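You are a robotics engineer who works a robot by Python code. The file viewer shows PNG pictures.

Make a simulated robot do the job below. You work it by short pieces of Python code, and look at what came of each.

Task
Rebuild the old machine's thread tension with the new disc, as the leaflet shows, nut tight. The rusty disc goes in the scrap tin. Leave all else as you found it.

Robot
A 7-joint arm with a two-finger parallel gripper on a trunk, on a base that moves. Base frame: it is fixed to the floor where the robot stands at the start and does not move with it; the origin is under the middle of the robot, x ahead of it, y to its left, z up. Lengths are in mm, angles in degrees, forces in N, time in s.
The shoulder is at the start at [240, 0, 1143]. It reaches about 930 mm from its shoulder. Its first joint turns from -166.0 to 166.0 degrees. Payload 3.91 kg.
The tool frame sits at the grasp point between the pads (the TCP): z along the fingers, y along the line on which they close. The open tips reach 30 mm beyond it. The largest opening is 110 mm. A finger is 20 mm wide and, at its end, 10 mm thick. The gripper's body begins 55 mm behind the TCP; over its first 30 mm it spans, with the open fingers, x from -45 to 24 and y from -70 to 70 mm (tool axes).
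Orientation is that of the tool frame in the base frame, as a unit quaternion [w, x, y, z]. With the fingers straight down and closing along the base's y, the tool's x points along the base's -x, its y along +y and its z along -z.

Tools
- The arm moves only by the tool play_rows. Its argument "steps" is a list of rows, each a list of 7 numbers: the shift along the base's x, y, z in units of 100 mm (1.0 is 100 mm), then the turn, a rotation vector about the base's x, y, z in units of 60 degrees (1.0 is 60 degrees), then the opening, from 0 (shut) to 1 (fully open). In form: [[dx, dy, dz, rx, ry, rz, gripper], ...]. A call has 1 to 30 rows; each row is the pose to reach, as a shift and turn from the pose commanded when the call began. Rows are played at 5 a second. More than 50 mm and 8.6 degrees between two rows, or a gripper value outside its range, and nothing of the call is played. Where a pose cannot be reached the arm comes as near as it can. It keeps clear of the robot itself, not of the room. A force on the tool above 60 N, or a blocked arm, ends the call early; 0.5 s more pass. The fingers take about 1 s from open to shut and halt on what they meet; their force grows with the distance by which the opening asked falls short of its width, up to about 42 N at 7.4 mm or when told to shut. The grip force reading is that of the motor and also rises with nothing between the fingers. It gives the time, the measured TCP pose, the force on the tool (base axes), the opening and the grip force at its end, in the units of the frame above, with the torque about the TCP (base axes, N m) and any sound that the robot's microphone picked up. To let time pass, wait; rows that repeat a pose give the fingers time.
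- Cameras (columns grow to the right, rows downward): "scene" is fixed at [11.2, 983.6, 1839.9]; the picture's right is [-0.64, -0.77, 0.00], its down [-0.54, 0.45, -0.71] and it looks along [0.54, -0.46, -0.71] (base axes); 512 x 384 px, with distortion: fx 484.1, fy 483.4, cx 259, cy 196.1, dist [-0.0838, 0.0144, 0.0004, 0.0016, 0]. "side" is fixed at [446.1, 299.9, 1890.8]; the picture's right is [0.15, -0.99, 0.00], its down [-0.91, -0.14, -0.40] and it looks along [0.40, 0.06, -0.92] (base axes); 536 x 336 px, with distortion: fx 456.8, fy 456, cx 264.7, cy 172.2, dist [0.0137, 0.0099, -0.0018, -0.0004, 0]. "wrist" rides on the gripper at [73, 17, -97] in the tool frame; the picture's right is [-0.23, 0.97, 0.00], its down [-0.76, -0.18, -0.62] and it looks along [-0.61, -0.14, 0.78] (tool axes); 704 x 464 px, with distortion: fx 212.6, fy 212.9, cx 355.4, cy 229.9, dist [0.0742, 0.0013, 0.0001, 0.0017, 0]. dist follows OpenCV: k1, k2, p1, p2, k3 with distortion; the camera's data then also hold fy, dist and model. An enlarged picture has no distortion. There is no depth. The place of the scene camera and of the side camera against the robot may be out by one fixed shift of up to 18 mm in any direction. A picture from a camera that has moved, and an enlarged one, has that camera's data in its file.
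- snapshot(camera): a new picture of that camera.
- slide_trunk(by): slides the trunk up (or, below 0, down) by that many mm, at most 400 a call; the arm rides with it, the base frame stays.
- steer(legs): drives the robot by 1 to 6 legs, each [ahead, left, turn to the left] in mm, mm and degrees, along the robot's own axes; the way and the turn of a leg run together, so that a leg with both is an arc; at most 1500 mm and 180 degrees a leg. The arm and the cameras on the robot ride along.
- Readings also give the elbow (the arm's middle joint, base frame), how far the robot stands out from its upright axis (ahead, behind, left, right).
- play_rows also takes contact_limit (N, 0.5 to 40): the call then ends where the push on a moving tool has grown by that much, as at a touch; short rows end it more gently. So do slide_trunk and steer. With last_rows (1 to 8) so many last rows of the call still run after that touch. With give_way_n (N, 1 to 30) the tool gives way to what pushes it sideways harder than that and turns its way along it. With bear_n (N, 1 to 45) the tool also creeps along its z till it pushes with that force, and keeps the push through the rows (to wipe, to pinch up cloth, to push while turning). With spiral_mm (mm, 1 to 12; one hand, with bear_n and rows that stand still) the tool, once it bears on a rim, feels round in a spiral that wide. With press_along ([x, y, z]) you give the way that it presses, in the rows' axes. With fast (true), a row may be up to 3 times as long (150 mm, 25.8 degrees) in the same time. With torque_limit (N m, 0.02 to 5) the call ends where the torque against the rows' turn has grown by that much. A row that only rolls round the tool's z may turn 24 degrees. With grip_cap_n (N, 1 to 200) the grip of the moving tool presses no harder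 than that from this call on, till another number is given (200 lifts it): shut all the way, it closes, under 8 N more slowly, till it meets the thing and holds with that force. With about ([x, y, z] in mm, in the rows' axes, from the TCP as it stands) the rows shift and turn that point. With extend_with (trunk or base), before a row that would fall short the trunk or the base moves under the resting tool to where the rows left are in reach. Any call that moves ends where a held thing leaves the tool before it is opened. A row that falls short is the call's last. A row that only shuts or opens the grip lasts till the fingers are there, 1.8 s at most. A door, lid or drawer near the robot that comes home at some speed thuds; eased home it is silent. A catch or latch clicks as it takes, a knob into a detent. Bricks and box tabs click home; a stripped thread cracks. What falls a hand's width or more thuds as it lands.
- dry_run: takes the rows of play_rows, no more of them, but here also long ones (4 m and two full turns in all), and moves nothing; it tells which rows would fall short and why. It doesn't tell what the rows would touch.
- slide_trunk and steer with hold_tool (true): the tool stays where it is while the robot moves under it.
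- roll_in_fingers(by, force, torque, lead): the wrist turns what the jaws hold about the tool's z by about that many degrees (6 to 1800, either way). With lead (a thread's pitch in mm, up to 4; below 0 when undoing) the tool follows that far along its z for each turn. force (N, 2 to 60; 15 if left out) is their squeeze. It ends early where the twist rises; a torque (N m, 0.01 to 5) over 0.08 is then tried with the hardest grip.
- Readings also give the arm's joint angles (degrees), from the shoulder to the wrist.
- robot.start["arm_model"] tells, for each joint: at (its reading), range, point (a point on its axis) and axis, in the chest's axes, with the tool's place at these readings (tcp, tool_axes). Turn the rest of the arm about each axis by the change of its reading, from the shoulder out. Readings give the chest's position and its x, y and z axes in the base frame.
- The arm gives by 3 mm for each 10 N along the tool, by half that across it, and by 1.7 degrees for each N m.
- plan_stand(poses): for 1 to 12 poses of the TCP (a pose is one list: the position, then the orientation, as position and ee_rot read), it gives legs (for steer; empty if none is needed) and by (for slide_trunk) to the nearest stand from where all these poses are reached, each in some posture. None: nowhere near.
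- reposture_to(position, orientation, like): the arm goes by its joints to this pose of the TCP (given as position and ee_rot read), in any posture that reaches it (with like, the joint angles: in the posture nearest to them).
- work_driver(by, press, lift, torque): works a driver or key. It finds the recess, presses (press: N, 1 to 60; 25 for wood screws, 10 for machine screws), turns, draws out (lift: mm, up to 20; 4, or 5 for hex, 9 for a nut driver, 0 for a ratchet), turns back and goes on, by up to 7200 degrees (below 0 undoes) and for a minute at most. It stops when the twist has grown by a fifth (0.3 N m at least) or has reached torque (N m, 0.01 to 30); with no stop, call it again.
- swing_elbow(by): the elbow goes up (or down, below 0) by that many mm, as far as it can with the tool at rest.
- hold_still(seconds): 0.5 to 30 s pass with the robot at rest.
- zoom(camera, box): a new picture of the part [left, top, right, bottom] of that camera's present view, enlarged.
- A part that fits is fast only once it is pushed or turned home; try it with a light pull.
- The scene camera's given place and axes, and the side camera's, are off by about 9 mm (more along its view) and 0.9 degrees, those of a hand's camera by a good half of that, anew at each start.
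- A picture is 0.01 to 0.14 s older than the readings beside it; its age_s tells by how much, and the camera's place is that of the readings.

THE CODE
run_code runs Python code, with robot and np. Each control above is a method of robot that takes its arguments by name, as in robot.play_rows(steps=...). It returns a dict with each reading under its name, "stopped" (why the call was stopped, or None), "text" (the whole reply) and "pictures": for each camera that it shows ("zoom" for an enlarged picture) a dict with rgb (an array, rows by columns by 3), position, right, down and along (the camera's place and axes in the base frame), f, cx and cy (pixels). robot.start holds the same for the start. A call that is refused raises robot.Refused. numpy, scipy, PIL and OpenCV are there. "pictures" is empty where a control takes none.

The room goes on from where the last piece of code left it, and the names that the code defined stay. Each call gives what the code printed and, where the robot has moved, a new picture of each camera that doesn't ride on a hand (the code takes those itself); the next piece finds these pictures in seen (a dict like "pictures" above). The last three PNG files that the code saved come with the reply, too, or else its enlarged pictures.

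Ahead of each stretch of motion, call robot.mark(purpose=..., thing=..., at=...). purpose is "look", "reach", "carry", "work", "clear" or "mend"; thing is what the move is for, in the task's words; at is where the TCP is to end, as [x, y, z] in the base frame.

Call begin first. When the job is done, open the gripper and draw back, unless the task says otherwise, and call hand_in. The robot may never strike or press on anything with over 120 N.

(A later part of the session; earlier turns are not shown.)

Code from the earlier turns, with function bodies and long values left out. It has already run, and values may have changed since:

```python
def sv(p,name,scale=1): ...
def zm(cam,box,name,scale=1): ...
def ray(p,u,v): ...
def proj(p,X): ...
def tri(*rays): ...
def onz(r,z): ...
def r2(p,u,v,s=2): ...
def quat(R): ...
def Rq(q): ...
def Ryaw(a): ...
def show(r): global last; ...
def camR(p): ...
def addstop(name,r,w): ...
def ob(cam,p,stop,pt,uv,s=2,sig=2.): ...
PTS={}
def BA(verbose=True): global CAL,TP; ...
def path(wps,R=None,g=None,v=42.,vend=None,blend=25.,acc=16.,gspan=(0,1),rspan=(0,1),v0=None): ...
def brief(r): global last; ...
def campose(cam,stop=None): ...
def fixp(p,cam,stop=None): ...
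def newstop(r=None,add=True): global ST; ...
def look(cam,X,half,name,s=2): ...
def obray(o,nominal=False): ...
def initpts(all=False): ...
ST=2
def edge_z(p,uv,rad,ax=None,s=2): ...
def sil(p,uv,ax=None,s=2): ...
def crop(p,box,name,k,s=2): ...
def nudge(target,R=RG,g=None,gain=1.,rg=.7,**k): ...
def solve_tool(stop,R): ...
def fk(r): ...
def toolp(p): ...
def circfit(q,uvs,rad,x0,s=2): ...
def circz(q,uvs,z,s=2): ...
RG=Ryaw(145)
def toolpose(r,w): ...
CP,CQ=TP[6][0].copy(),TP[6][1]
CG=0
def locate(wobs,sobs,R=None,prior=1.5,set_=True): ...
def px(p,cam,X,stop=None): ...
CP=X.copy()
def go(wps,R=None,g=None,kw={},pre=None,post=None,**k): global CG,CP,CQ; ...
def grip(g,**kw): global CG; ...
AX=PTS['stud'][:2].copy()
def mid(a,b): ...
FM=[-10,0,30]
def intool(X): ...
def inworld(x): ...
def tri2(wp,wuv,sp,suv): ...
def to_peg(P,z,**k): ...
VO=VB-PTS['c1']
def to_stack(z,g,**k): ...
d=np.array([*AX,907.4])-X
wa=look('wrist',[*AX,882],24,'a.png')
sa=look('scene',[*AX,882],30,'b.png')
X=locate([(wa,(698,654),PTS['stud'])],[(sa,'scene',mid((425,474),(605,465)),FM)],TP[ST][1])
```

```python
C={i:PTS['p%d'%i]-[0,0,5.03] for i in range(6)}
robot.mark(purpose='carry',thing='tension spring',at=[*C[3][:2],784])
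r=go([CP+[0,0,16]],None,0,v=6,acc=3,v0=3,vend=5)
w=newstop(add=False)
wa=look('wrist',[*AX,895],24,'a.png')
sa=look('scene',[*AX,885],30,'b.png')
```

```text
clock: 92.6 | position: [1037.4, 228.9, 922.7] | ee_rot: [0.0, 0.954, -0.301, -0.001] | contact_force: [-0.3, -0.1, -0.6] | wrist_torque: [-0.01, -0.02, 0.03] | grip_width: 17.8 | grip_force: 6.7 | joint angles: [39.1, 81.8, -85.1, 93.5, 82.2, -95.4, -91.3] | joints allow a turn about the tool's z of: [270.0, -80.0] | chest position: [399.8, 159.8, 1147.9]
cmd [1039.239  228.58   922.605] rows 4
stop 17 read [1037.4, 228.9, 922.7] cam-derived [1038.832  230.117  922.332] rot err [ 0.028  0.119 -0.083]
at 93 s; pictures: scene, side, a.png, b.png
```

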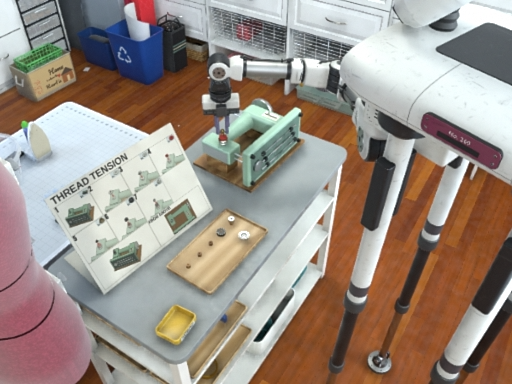

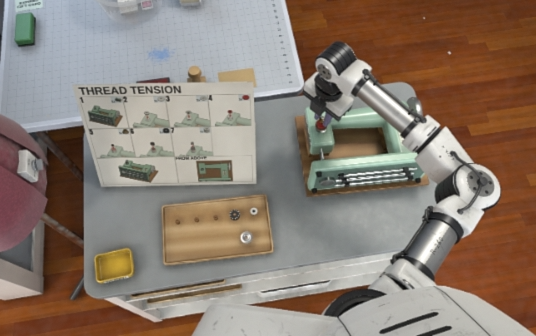

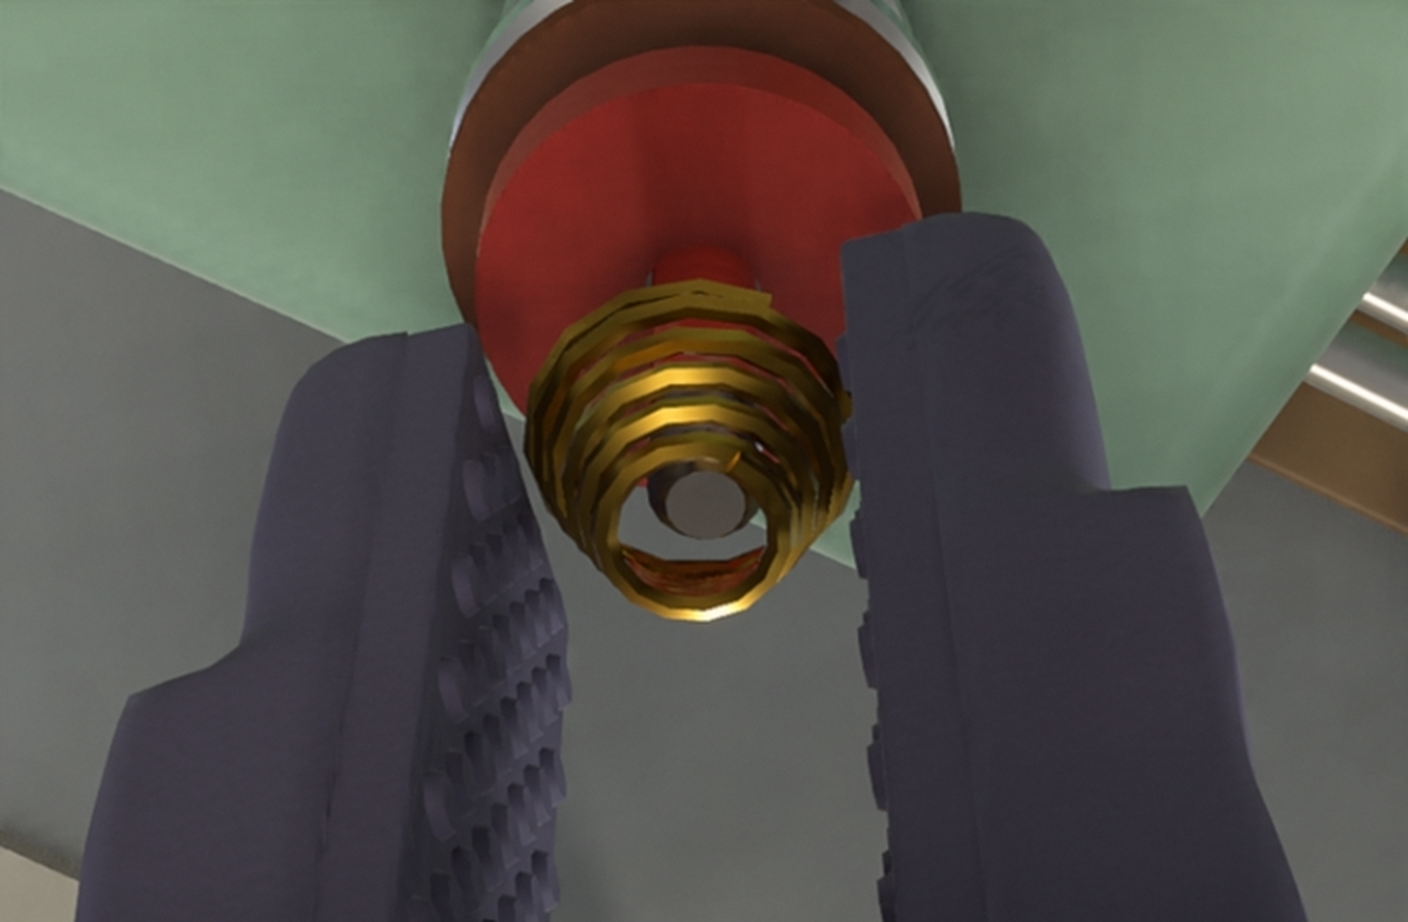

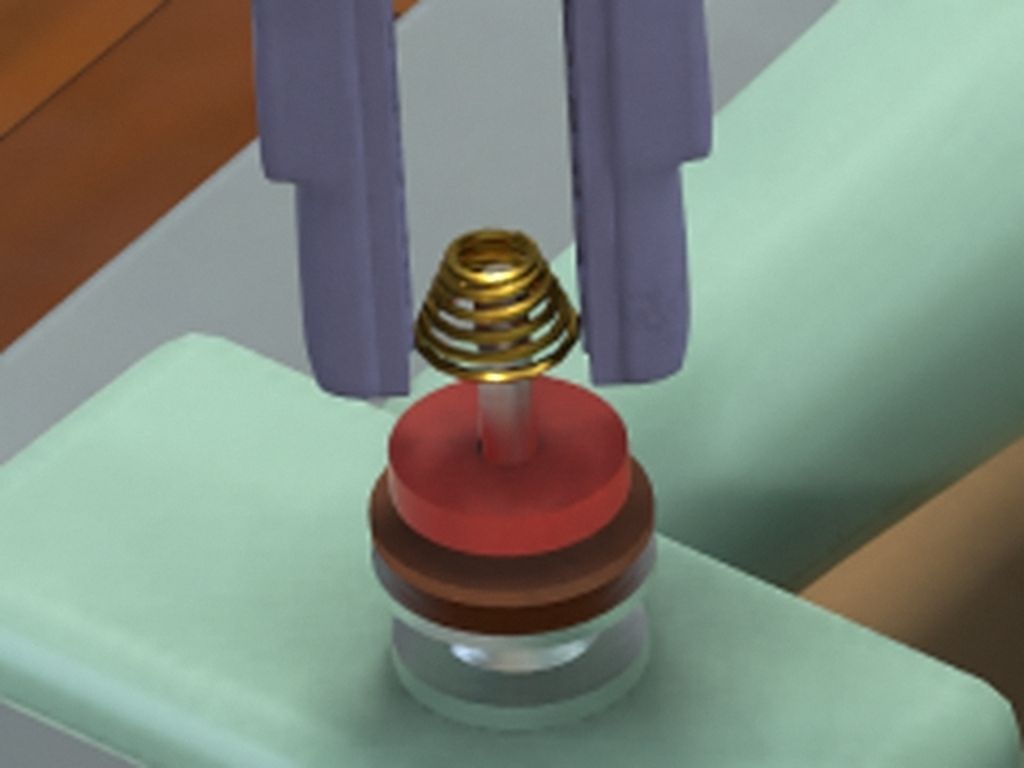

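```python
X=locate([(wa,(705,505),PTS['stud'])],[(sa,'scene',mid((409,395),(591,386)),FM)],TP[ST][1])
D=tri2(wa,(694,538),sa,(492,255));ST_=intool(D[0]);print(D,ST_)
r=to_peg(C[3],799)
w=newstop(add=False)
wa=look('wrist',C[3]+[0,0,8],26,'a.png')
sa=look('scene',C[3]+[0,0,12],34,'b.png')
```

```text
located [1038.334  229.763  922.368] [0.04 0.04] reading [1038.488  229.414  922.761] cmd [1039.239  228.58   922.605]
(array([1038.87 ,  229.332,  902.346]), [0.020405492833682867, 0.020405492833861495]) [ 0.727  0.029 20.021]
clock: 96.3 | position: [788.8, 470.8, 799.2] | ee_rot: [-0.001, 0.954, -0.301, -0.001] | contact_force: [0.7, -1.0, 0.5] | wrist_torque: [0.01, -0.02, 0.02] | grip_width: 17.8 | grip_force: 6.4 | joint angles: [13.2, 72.9, -101.2, 114.3, 70.0, -87.2, -41.8] | joints allow a turn about the tool's z of: [230.0, -130.0] | chest position: [399.7, 159.7, 1145.9]
cmd [791.263 470.662 799.   ] rows 16
stop 18 read [788.8, 470.8, 799.2] cam-derived [788.792 472.077 799.387] rot err [ 0.084  0.12  -0.043]
at 96 s; pictures: scene, side, a.png, b.png
```

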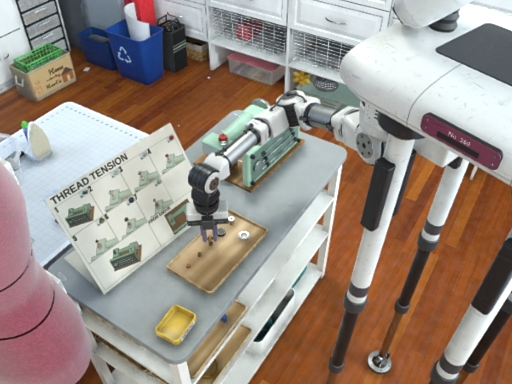

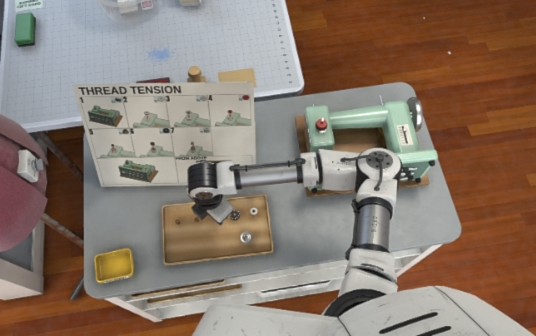

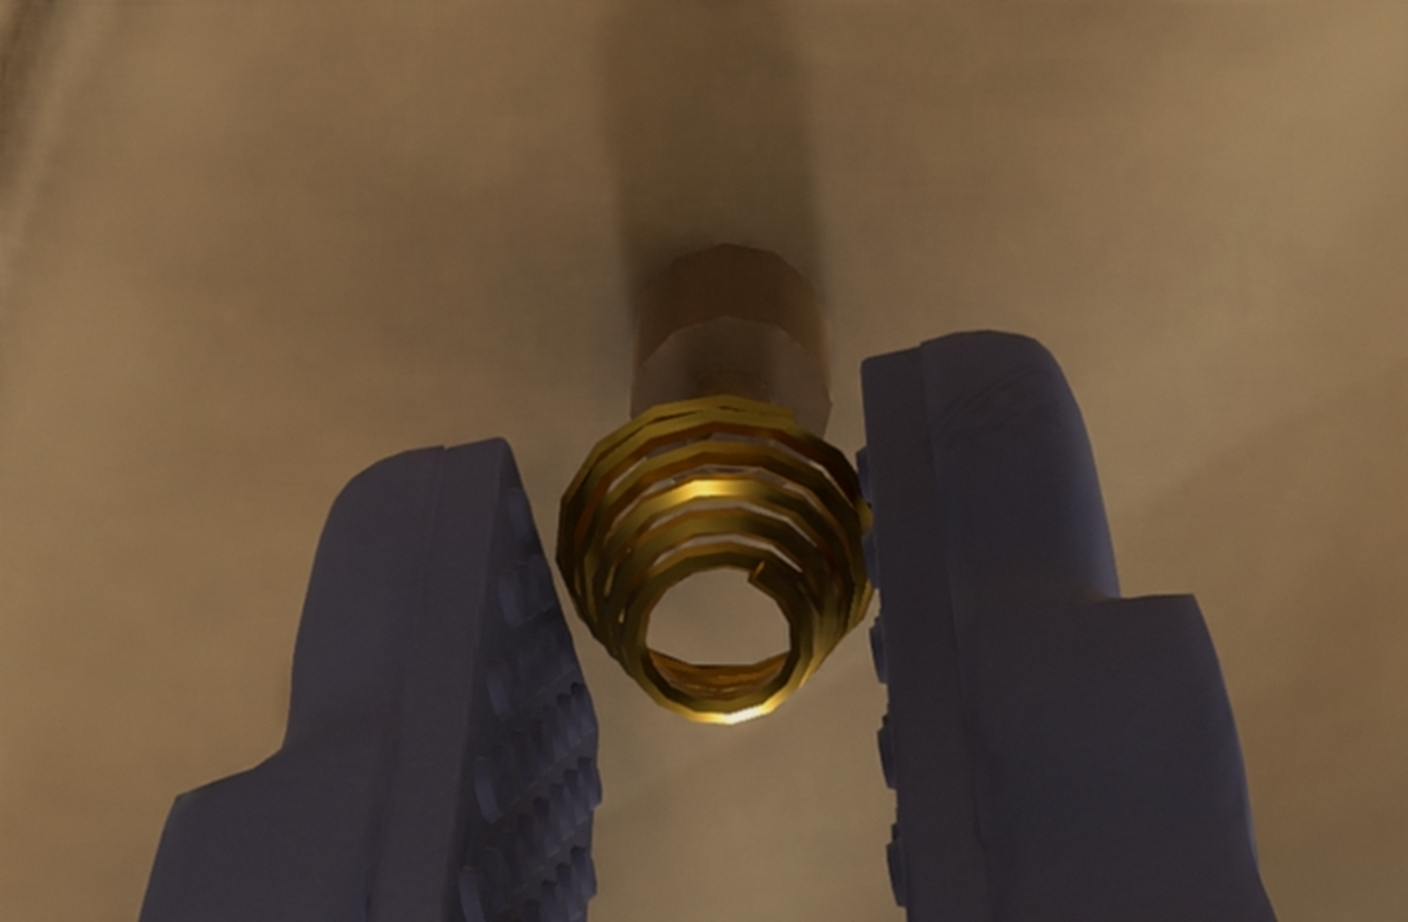

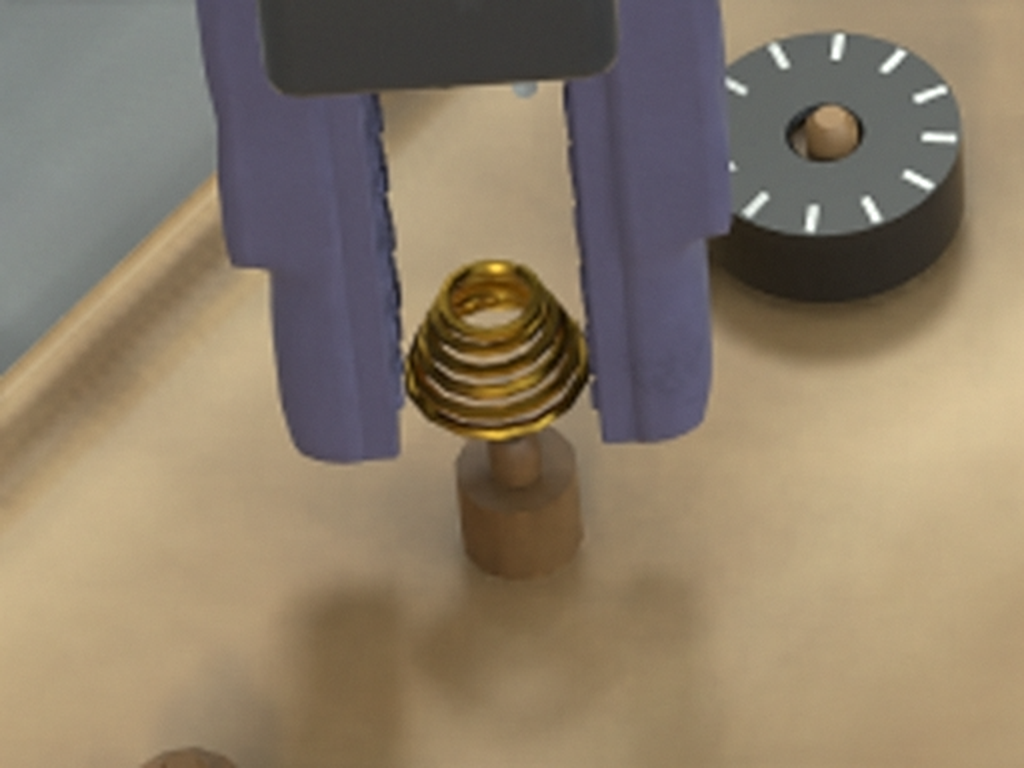

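```python
X=locate([(wa,(724,243),C[3]+VO),(wa,(727,315),C[3]+VO+[0,0,10])],[(sa,'scene',mid((400,457),(604,444)),FM)],TP[ST][1])
D=tri2(wa,(719,641),sa,(492,298));print(D,intool(D[0]),C[3]-D[0],px(sa,'scene',C[3]))
d=(C[3]-D[0])[:2]-[.3,.5]
z0=CP[2]-X[2]
r=go([[*(CP[:2]+d),792+z0],[*(CP[:2]+d),784.2+z0]],None,0,v=3,acc=1,v0=3,vend=1,blend=2,kw=dict(contact_limit=2.5))
w=newstop(add=False)
wa=look('wrist',C[3]+[0,0,3],26,'a.png')
sa=look('scene',C[3]+[0,0,12],34,'b.png')
```

```text
located [790.744 471.872 799.464] [0.2  0.03 0.21] reading [789.344 471.443 799.204] cmd [791.263 470.662 799.   ]
(array([791.42 , 471.573, 779.28 ]), [0.1157980557097237, 0.11579805570968676]) [ 0.776 -0.143 20.182] [ -0.157  -0.911 -25.274] [[518.771 466.556]]
clock: 98.4 | position: [790.5, 470.0, 786.0] | ee_rot: [-0.001, 0.953, -0.302, -0.001] | contact_force: [0.3, 0.4, -0.3] | wrist_torque: [0.01, 0.01, 0.02] | grip_width: 17.7 | grip_force: 5.8 | joint angles: [13.5, 72.0, -102.5, 113.6, 68.6, -86.2, -42.2] | joints allow a turn about the tool's z of: [230.0, -130.0] | chest position: [399.7, 159.6, 1145.9] | stopped in row 7: the force on the tool changed by as much as was asked; the commanded pose now lies on the row's line, as far along as the tool got
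STOPPED
cmd [790.807 469.251 786.   ] rows 7
stop 19 read [790.5, 470.0, 786.0] cam-derived [791.499 470.859 784.779] rot err [ 0.086  0.109 -0.134]
at 98 s; pictures: scene, side, a.png, b.png
```

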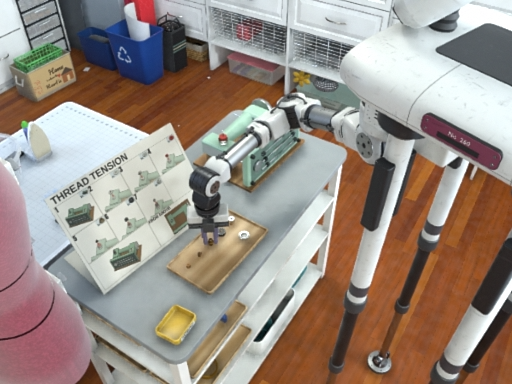

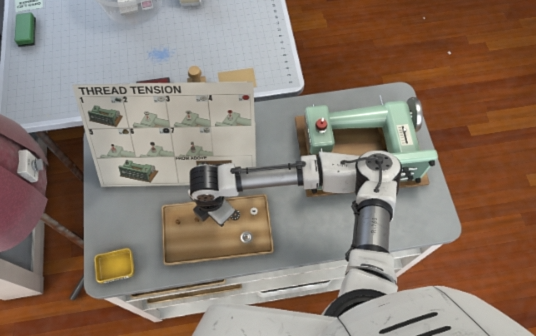

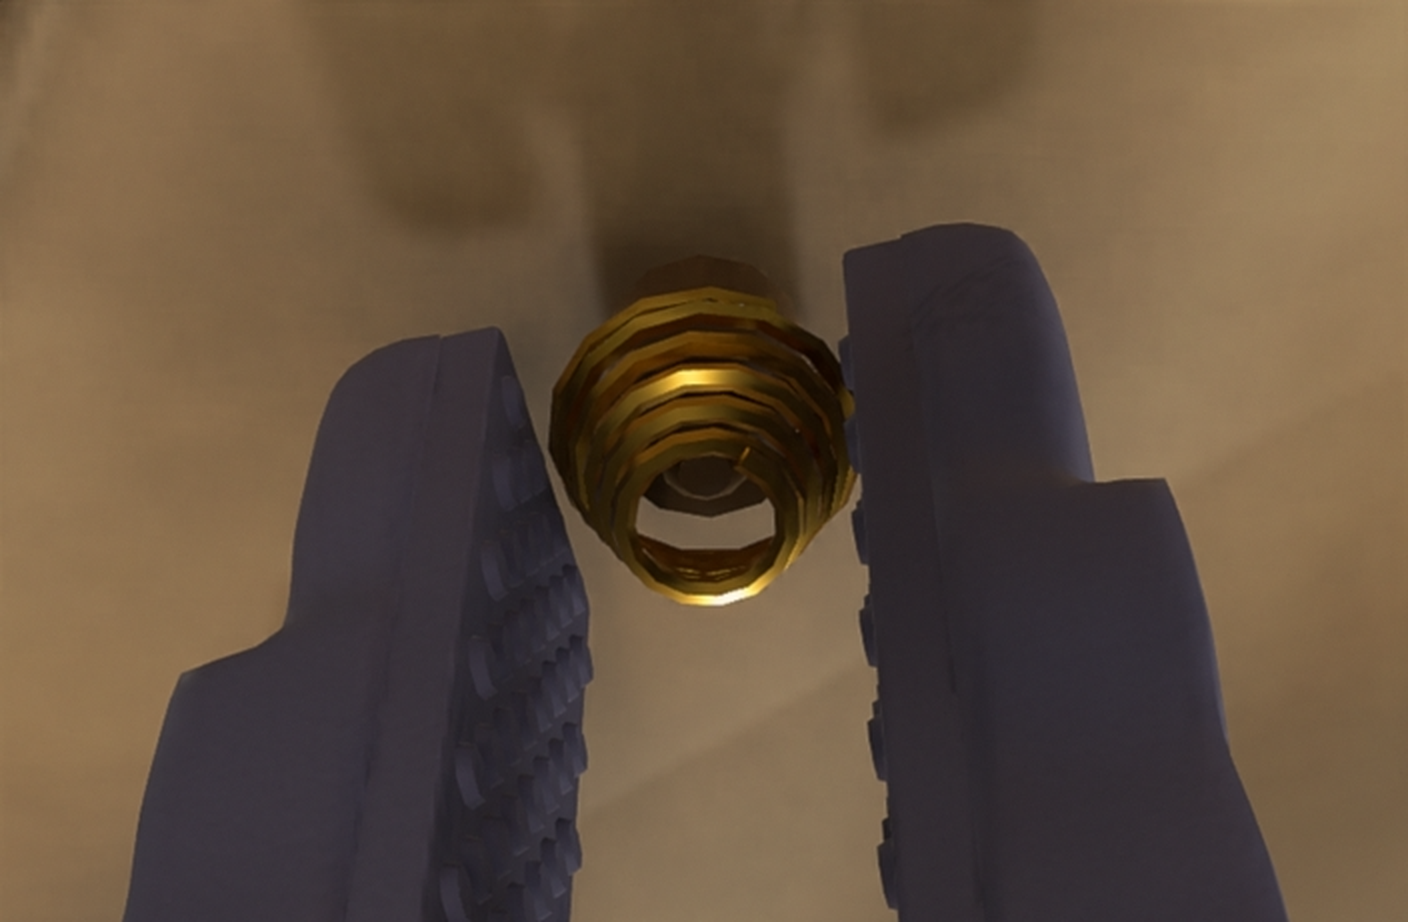

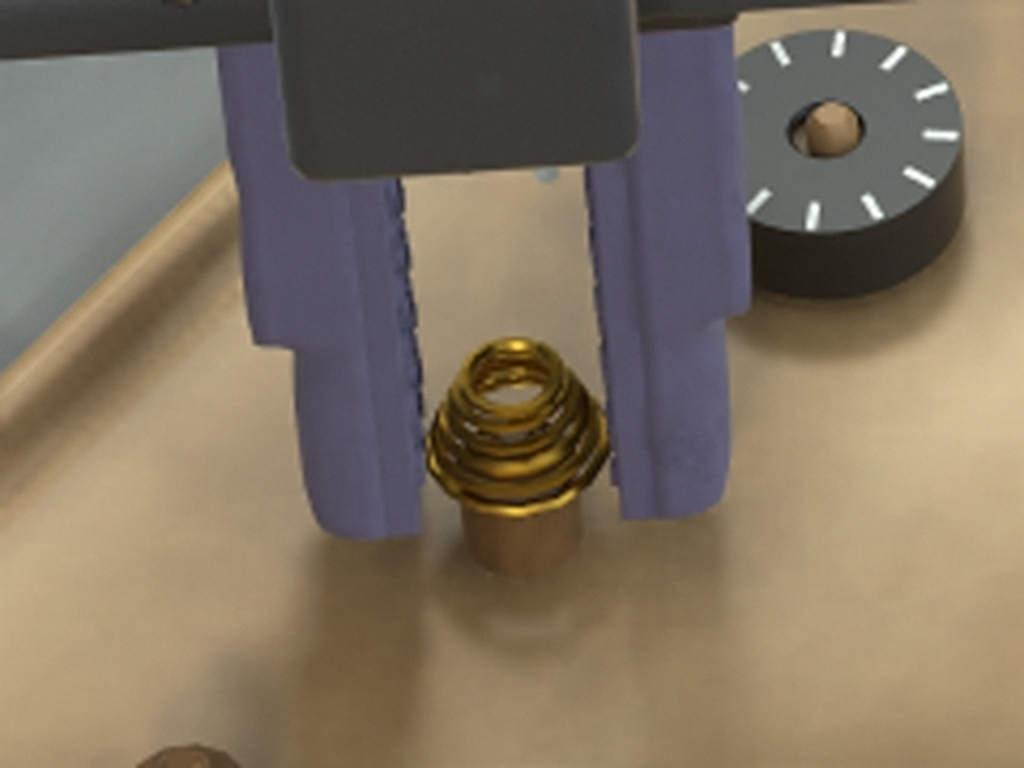

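```python
X=locate([(wa,(700,253),C[3]+VO)],[(sa,'scene',mid((421,534),(622,521)),FM)],TP[ST][1])
D=tri2(wa,(706,525),sa,(514,376));print(D,intool(D[0]))
CP[2]=X[2]-.3
robot.mark(purpose='clear',thing='tension spring',at=list(X))
grip(27)
robot.mark(purpose='reach',thing='red washer',at=[*AX,902])
OFFS=np.array([.8,-.5,-.3])
r=to_stack(903,37)
w=newstop(add=False)
wa=look('wrist',[*AX,880],24,'a.png')
sa=look('scene',[*AX,880],30,'b.png')
sb=look('scene',C[2],60,'c.png')
```

```text
located [791.141 470.349 786.596] [0.14 0.14] reading [791.106 470.228 785.645] cmd [790.807 469.251 786.   ]
(array([791.727, 469.951, 766.437]), [0.03970914118892782, 0.03970914118904197]) [ 0.757 -0.008 20.158]
clock: 99.2 | position: [790.5, 470.0, 786.1] | ee_rot: [-0.001, 0.954, -0.301, -0.001] | contact_force: [-0.6, -0.1, -0.2] | mean force: [-0.3, 0.03, 0.05] | wrist_torque: [0.0, -0.03, 0.02] | grip_width: 27.0 | grip_force: 0.0 | joint angles: [13.5, 72.0, -102.5, 113.6, 68.6, -86.2, -42.2] | joints allow a turn about the tool's z of: [230.0, -130.0] | chest position: [399.7, 159.7, 1145.9]
clock: 102.8 | position: [1039.3, 228.3, 901.2] | ee_rot: [0.0, 0.953, -0.302, 0.001] | contact_force: [-0.3, 0.9, -0.1] | wrist_torque: [0.01, 0.02, 0.03] | grip_width: 35.8 | grip_force: 0.0 | joint angles: [39.2, 81.1, -86.8, 93.1, 81.3, -93.7, -91.7] | joints allow a turn about the tool's z of: [270.0, -80.0] | chest position: [399.9, 159.1, 1142.9]
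cmd [1039.359  228.317  902.7  ] rows 16
stop 20 read [1039.3, 228.3, 901.2] cam-derived [1039.173  228.695  902.695] rot err [ 0.012 -0.019 -0.09 ]
at 103 s; pictures: scene, side, a.png, b.png, c.png
```

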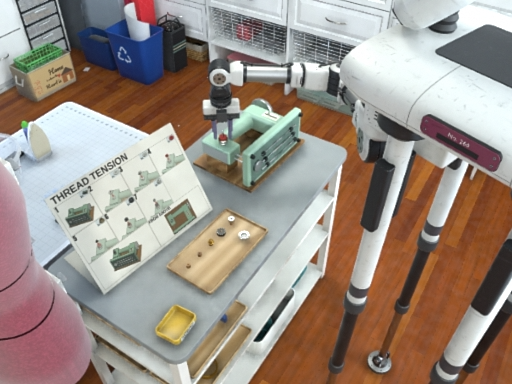

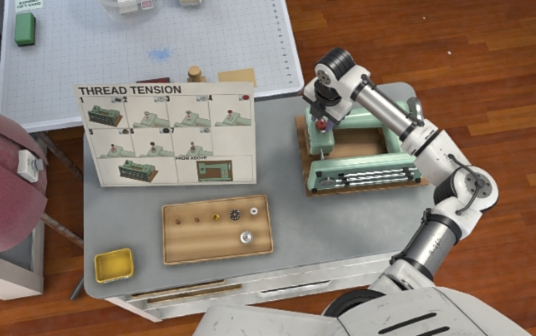

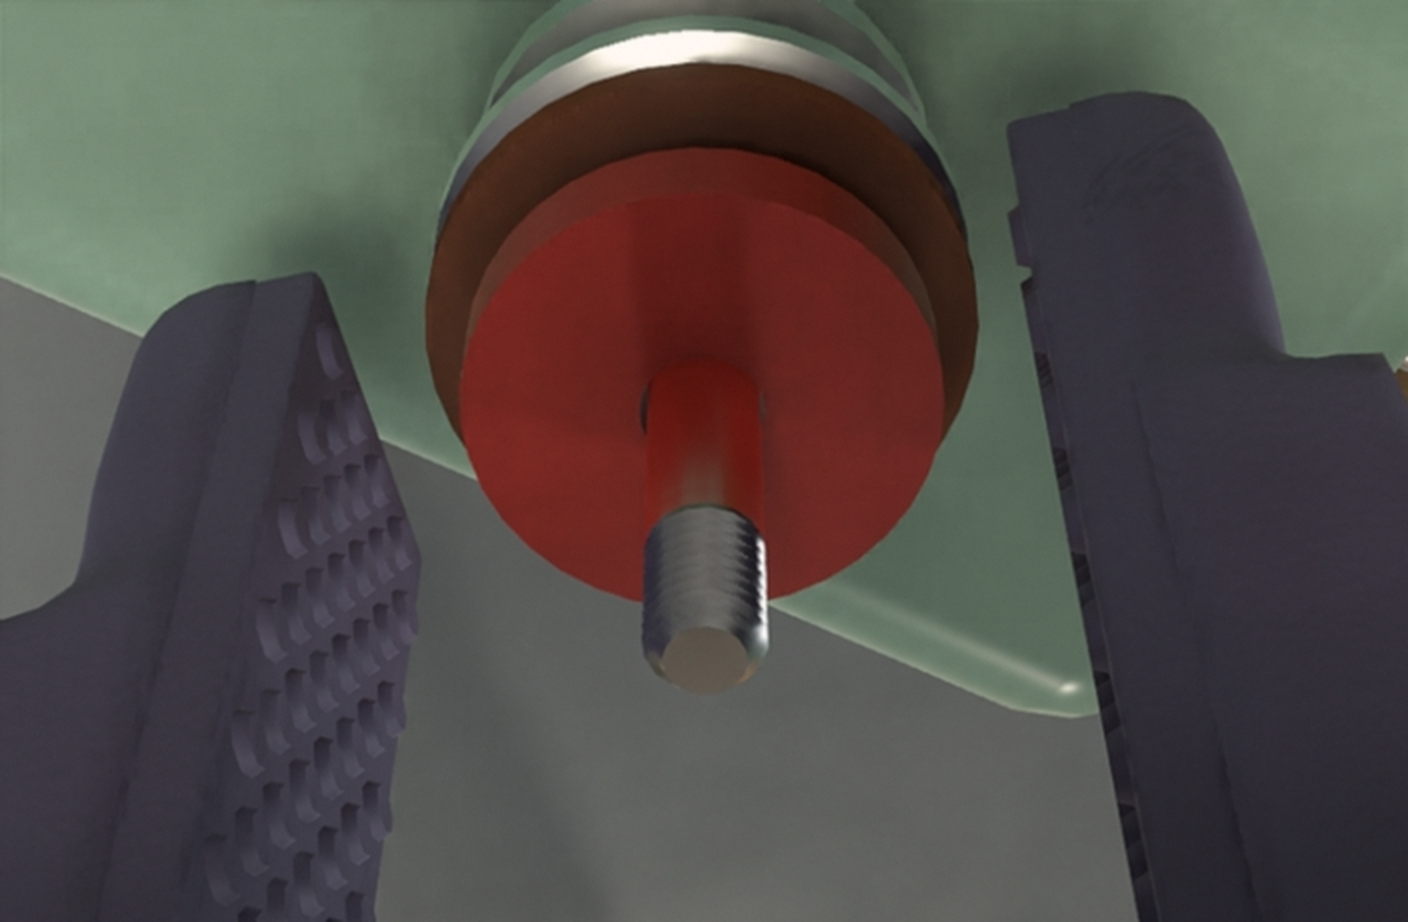

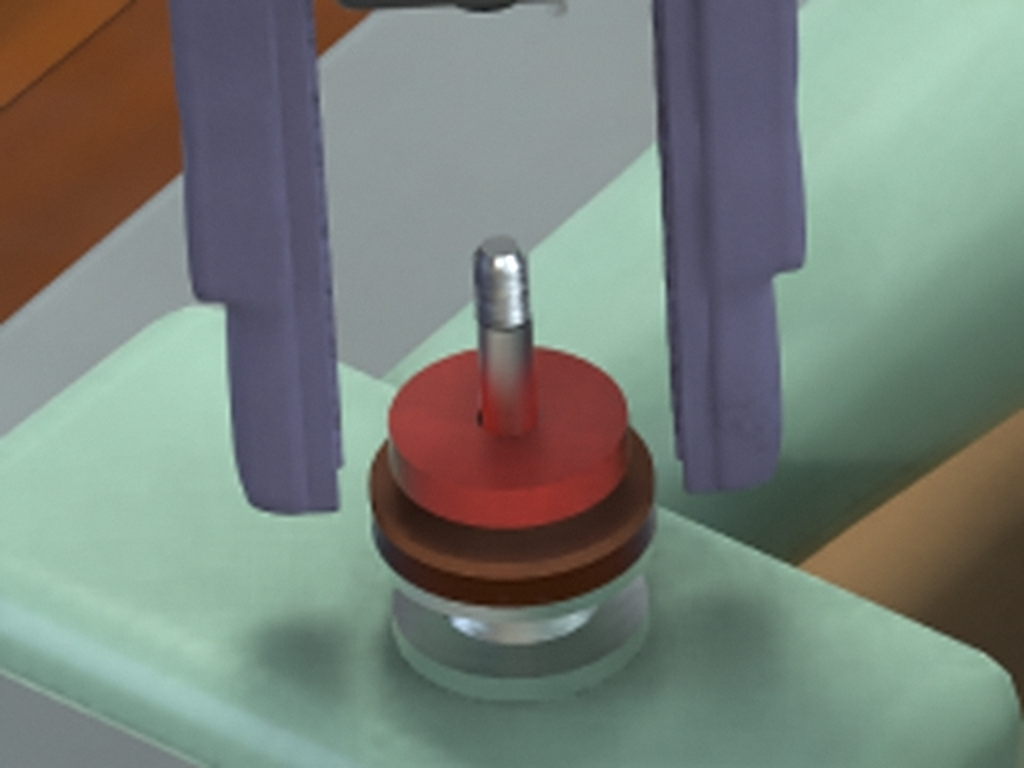

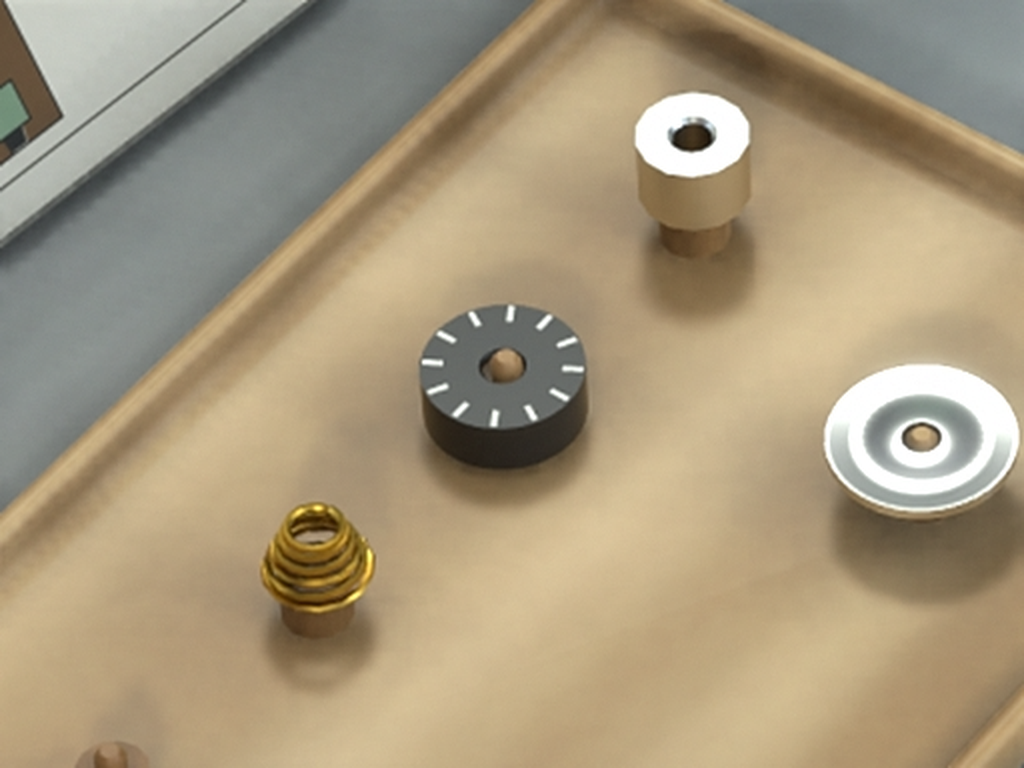

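```python
X=locate([(wa,(706,661),PTS['stud'])],[(sa,'scene',mid((339,512),(686,494)),FM)],TP[ST][1])
t=intool(PTS['stud']);print(t)
if abs(t[0])<1.2 and abs(t[1])<.6 and 901.3<X[2]<903.5:
    grip(0,grip_cap_n=10)
    w=newstop(add=False)
    wa=look('wrist',[*AX,880],24,'a.png')
    sa=look('scene',[*AX,880],30,'b.png')
```

```text
located [1039.145  228.674  902.593] [0.05 0.05] reading [1039.647  228.241  901.857] cmd [1039.359  228.317  902.7  ]
[-0.562  0.221  3.078]
clock: 104.2 | position: [1038.5, 227.4, 901.9] | ee_rot: [0.0, 0.953, -0.302, 0.001] | contact_force: [-0.2, -1.0, -0.1] | mean force: [0.04, -0.02, 0.31] | wrist_torque: [0.02, 0.0, -0.01] | grip_width: 25.4 | grip_force: 7.1 | joint angles: [39.3, 81.0, -86.7, 93.3, 81.2, -93.7, -91.6] | joints allow a turn about the tool's z of: [270.0, -80.0] | chest position: [399.8, 159.1, 1142.9]
stop 21 read [1038.5, 227.4, 901.9] cam-derived [1039.181  228.324  903.45 ] rot err [-0.023 -0.031 -0.077]
at 104 s; pictures: scene, side, a.png, b.png
```

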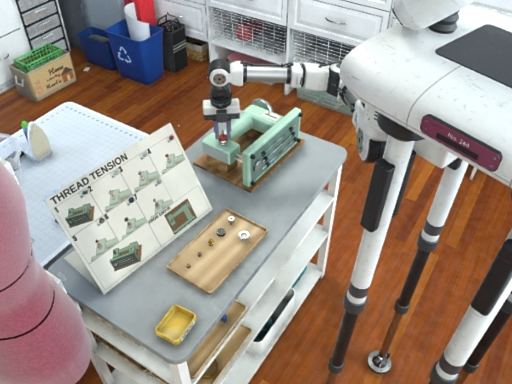

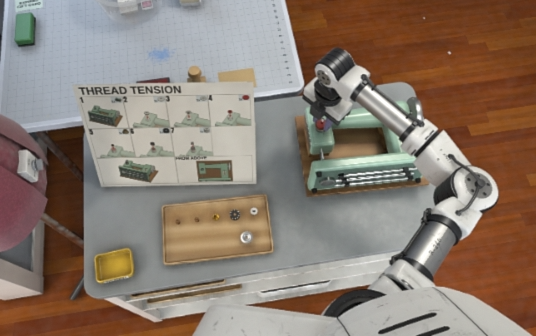

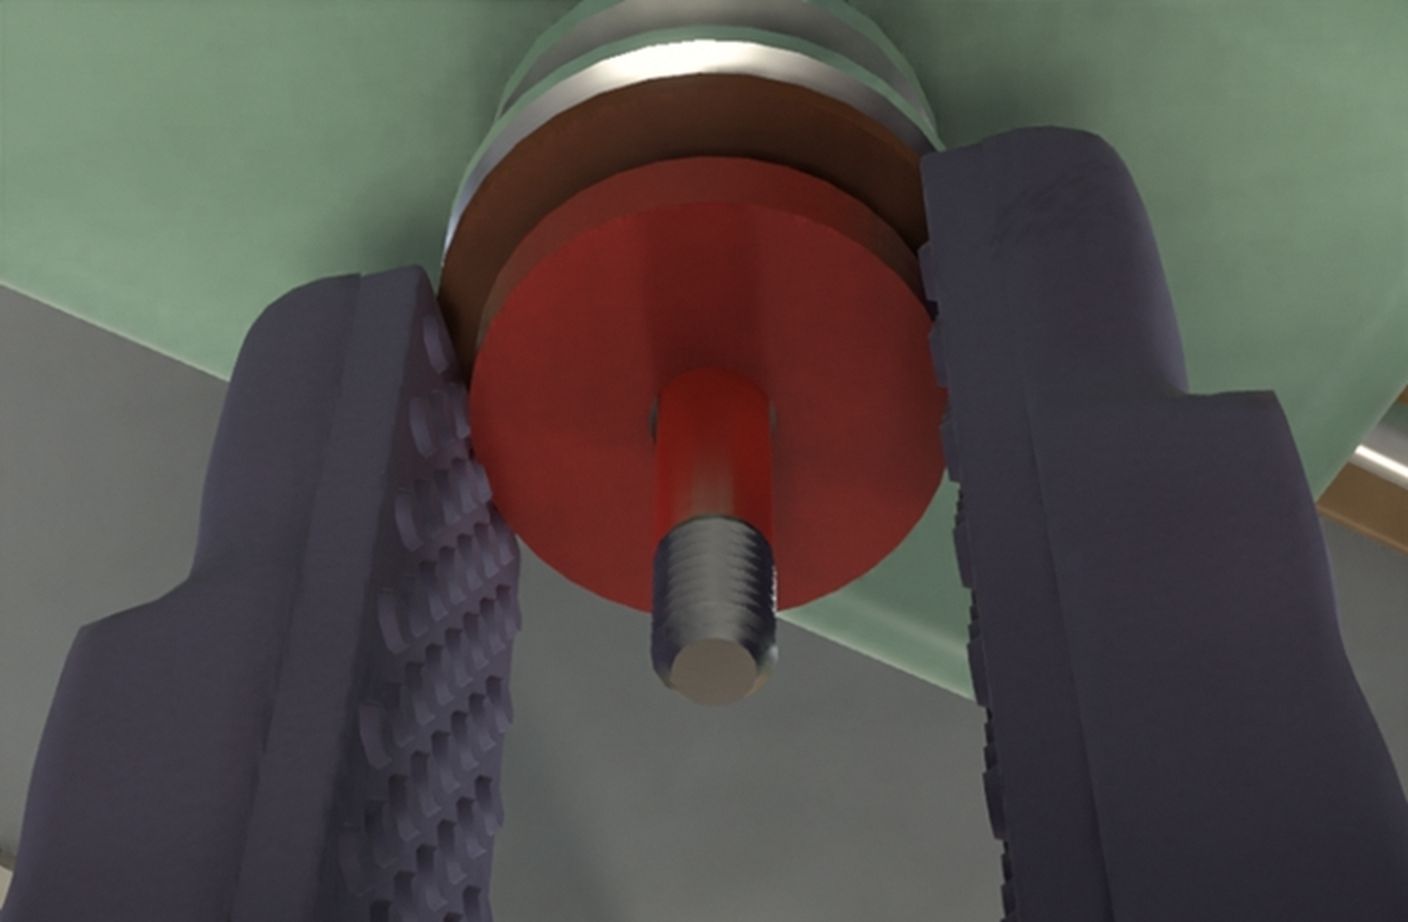

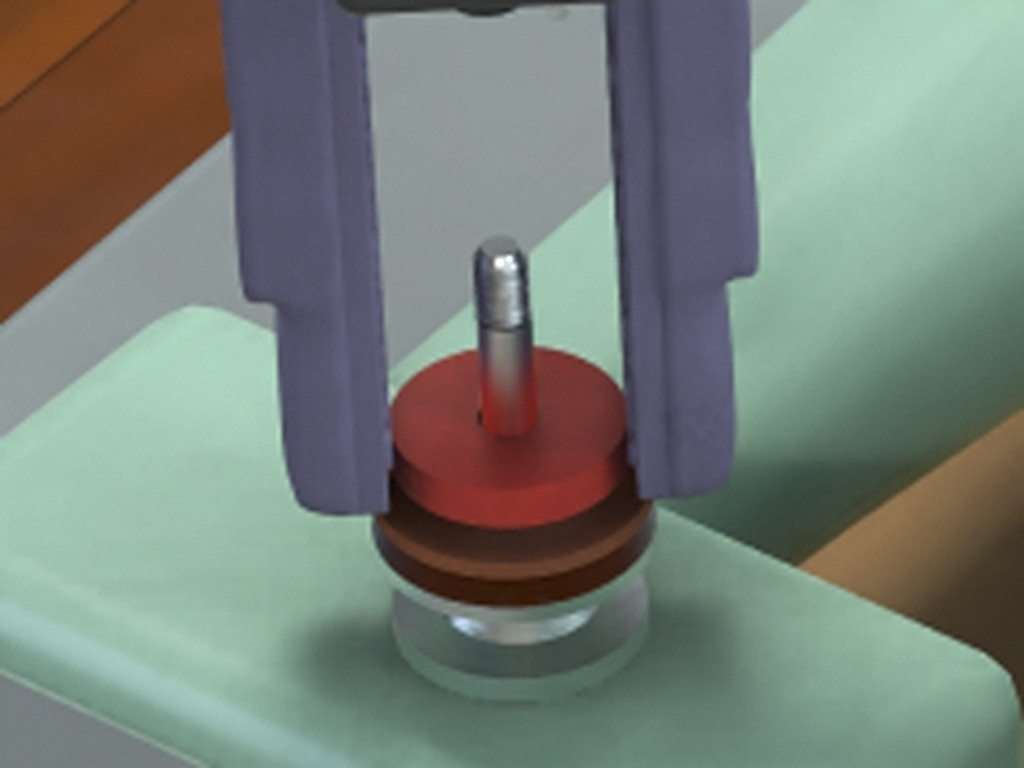

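```python
X=locate([(wa,(714,672),PTS['stud'])],[(sa,'scene',mid((387,512),(641,500)),FM)],TP[ST][1])
def lift_and(wps,h=32,steps=(3,5,6,6,6,6),kw={},**k):
    """slow straight lift, then flowing path"""
    global CP,CQ,CG
    zs=np.cumsum(steps);zs=zs*h/zs[-1]
    head=[[0,0,z/100,0,0,0,CG/110] for z in zs]
    c0=CP.copy();CP=CP+[0,0,h]
    rows,p,q,gg=path(wps,RG,CG,**k)
    for r_ in rows: r_[2]+=h/100
    CP=c0
    r=brief(robot.play_rows(steps=head+rows,**kw))
    if r['stopped']: print('STOPPED');CP=np.array(r['position'])
    else: CP,CQ=p,q
    print('cmd',CP,len(head+rows));return r
robot.mark(purpose='carry',thing='red washer',at=[*C[4][:2],785])
P=C[4]
r=lift_and([[*CP[:2],975],[P[0]+40,P[1]-26,955],[*P[:2],860],[*P[:2],800]],blend=35,v0=12,vend=6,acc=11)
w=newstop(add=False)
wa=look('wrist',C[4]+[0,0,8],26,'a.png')
sa=look('scene',C[4]+[0,0,12],34,'b.png')
sb=look('scene',[*AX,878],28,'c.png')
```

```text
located [1038.819  228.728  902.395] [0.03 0.03] reading [1039.197  227.863  902.421] cmd [1039.359  228.317  902.7  ]
clock: 109.1 | position: [777.0, 520.4, 799.1] | ee_rot: [0.0, 0.953, -0.302, 0.001] | contact_force: [1.2, 0.8, -0.1] | wrist_torque: [0.02, -0.01, 0.01] | grip_width: 25.7 | grip_force: 6.8 | joint angles: [4.8, 72.9, -99.3, 108.8, 70.9, -87.1, -39.1] | joints allow a turn about the tool's z of: [230.0, -130.0] | chest position: [398.1, 159.5, 1144.7]
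cmd [778.498 518.868 800.   ] 22
stop 22 read [777.0, 520.4, 799.1] cam-derived [776.849 520.993 799.748] rot err [-0.053 -0.    -0.099]
at 109 s; pictures: scene, side, a.png, b.png, c.png
```

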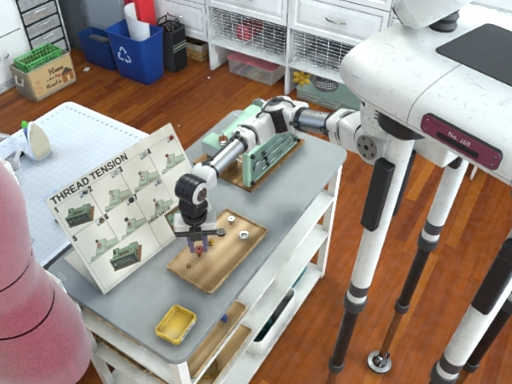

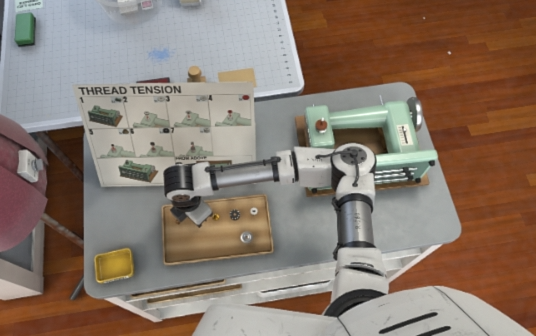

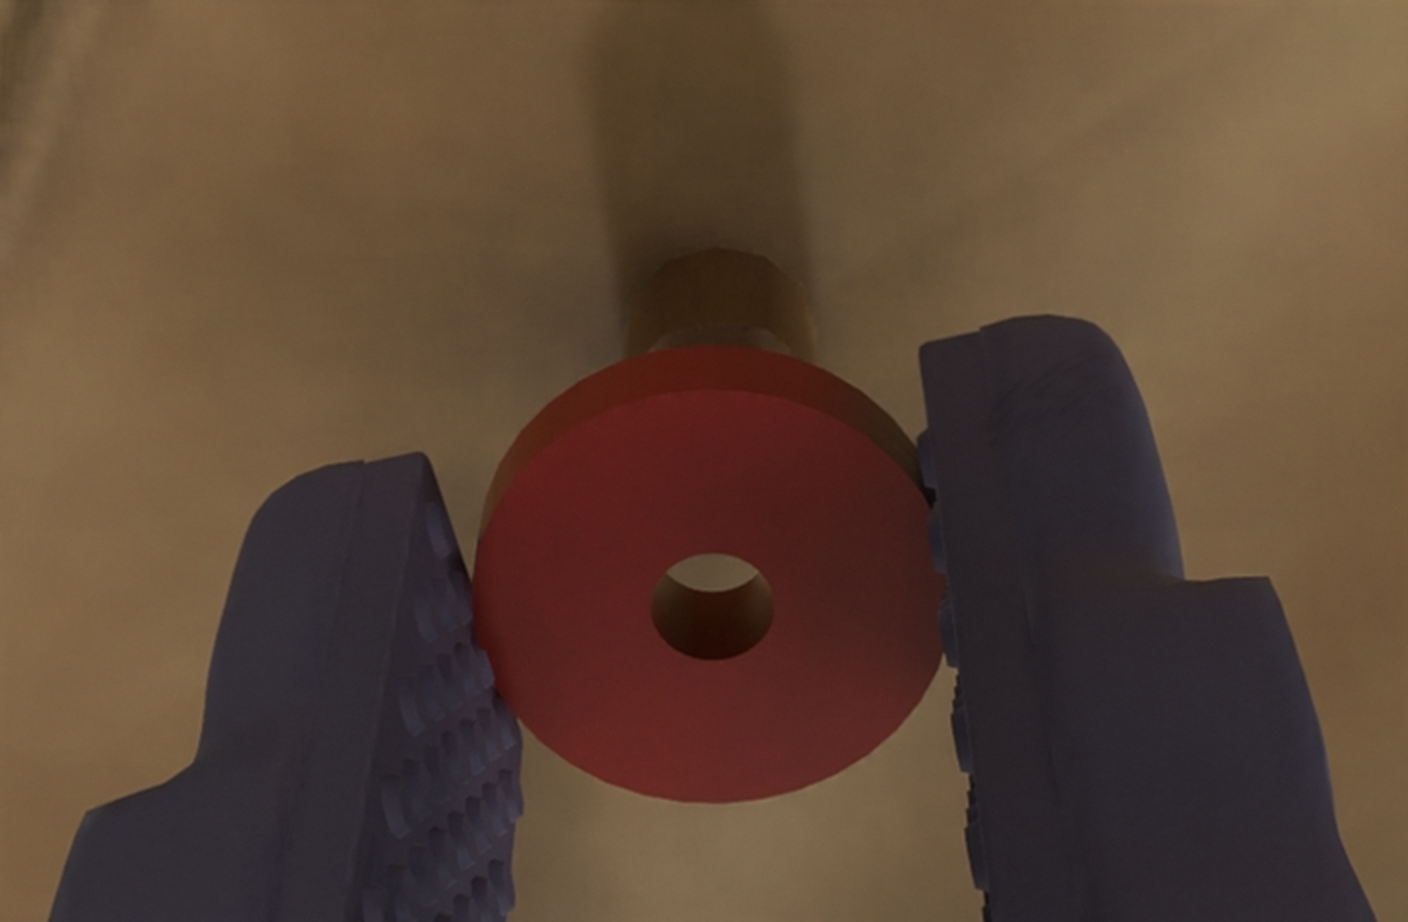

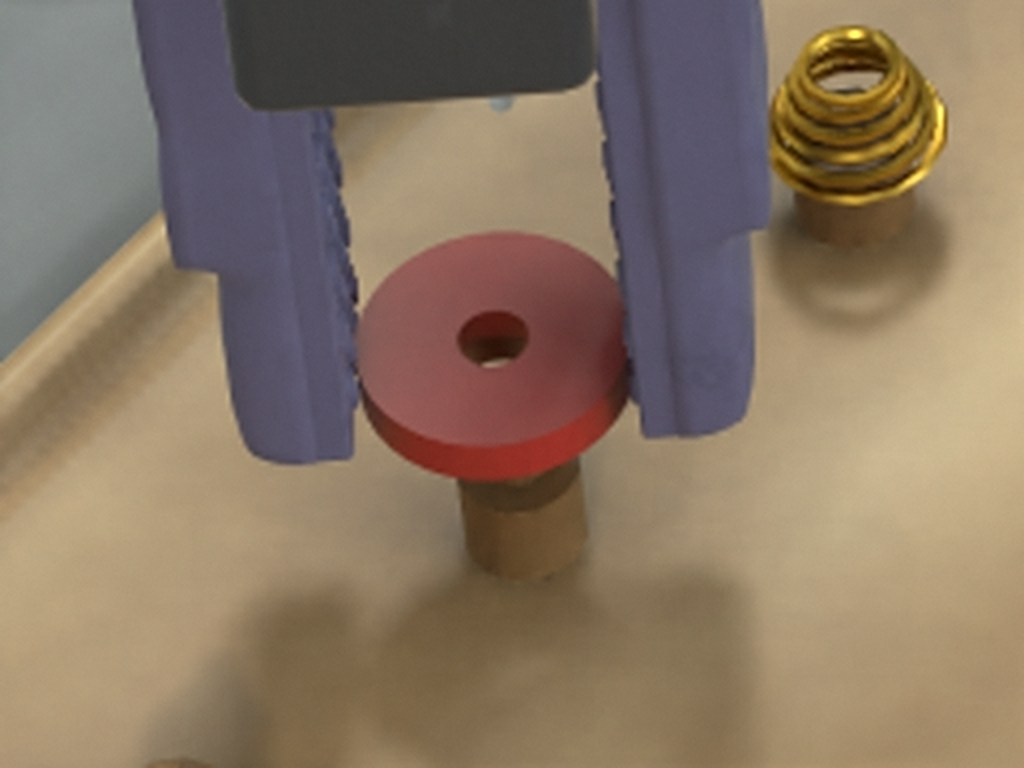

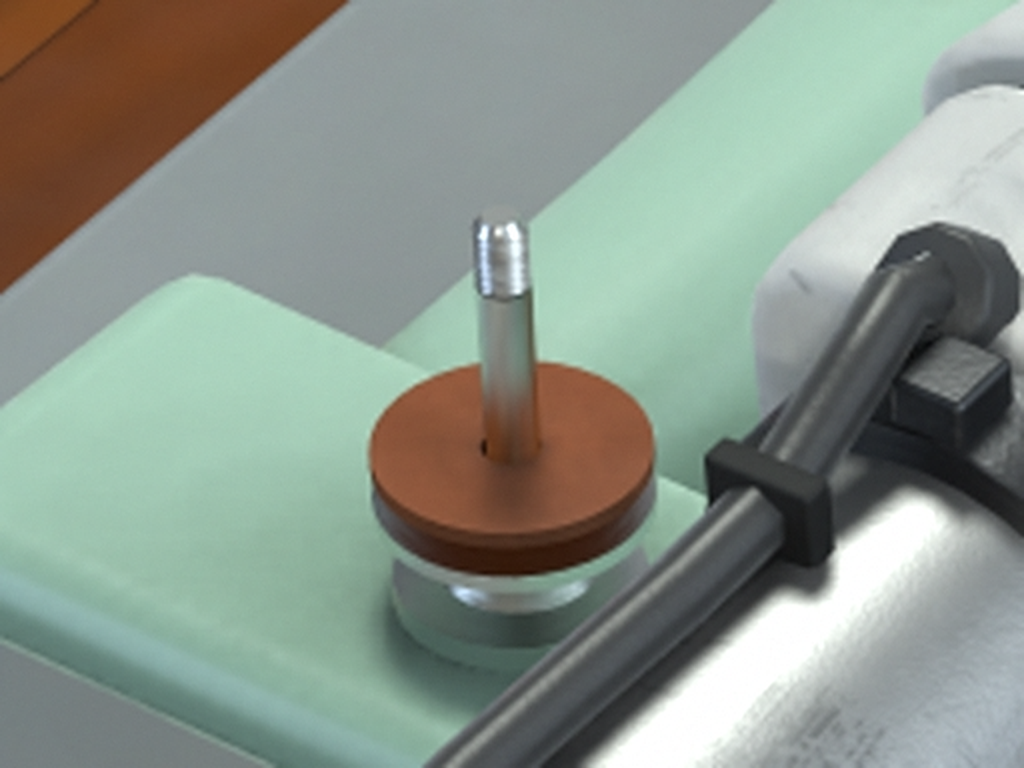

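```python
X=locate([(wa,(718,246),C[4]+VO)],[(sa,'scene',mid((353,459),(645,440)),FM)],TP[ST][1])
D=tri2(wa,(713,607),sa,(493,339));print(D,intool(D[0]),C[4]-D[0],px(sa,'scene',C[4]))
d=(C[4]-D[0])[:2]-[.2,.1]
dz=754+5.2-D[0][2]
r=go([[*(CP[:2]+d),CP[2]-6],[*(CP[:2]+d),CP[2]+dz]],None,0,v=3,acc=1,v0=3,vend=1,blend=2,kw=dict(contact_limit=3))
w=newstop(add=False)
wa=look('wrist',C[4]+[0,0,3],26,'a.png')
sa=look('scene',C[4]+[0,0,12],34,'b.png')
sb=look('side',[*AX,878],24,'c.png')
```

```text
located [778.37  520.042 799.893] [0.05 0.05] reading [776.773 520.07  799.059] cmd [778.498 518.868 800.   ]
(array([778.059, 520.302, 774.491]), [0.10208622091925855, 0.1020862209192009]) [-0.418 -0.052 25.402] [  0.439  -1.434 -20.503] [[521.288 467.559]]
clock: 110.9 | position: [777.7, 518.2, 788.2] | ee_rot: [0.0, 0.953, -0.302, 0.001] | contact_force: [-0.2, 0.3, 0.9] | wrist_torque: [-0.02, 0.0, 0.0] | grip_width: 25.7 | grip_force: 6.6 | joint angles: [5.1, 72.0, -100.4, 108.3, 69.6, -86.2, -39.5] | joints allow a turn about the tool's z of: [230.0, -130.0] | chest position: [398.1, 159.4, 1144.6] | stopped in row 7: the force on the tool changed by as much as was asked; the commanded pose now lies on the row's line, as far along as the tool got
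STOPPED
cmd [778.737 517.333 788.2  ] rows 7
stop 23 read [777.7, 518.2, 788.2] cam-derived [777.723 516.896 787.469] rot err [ 0.007 -0.043 -0.1  ]
at 111 s; pictures: scene, side, a.png, b.png, c.png
```

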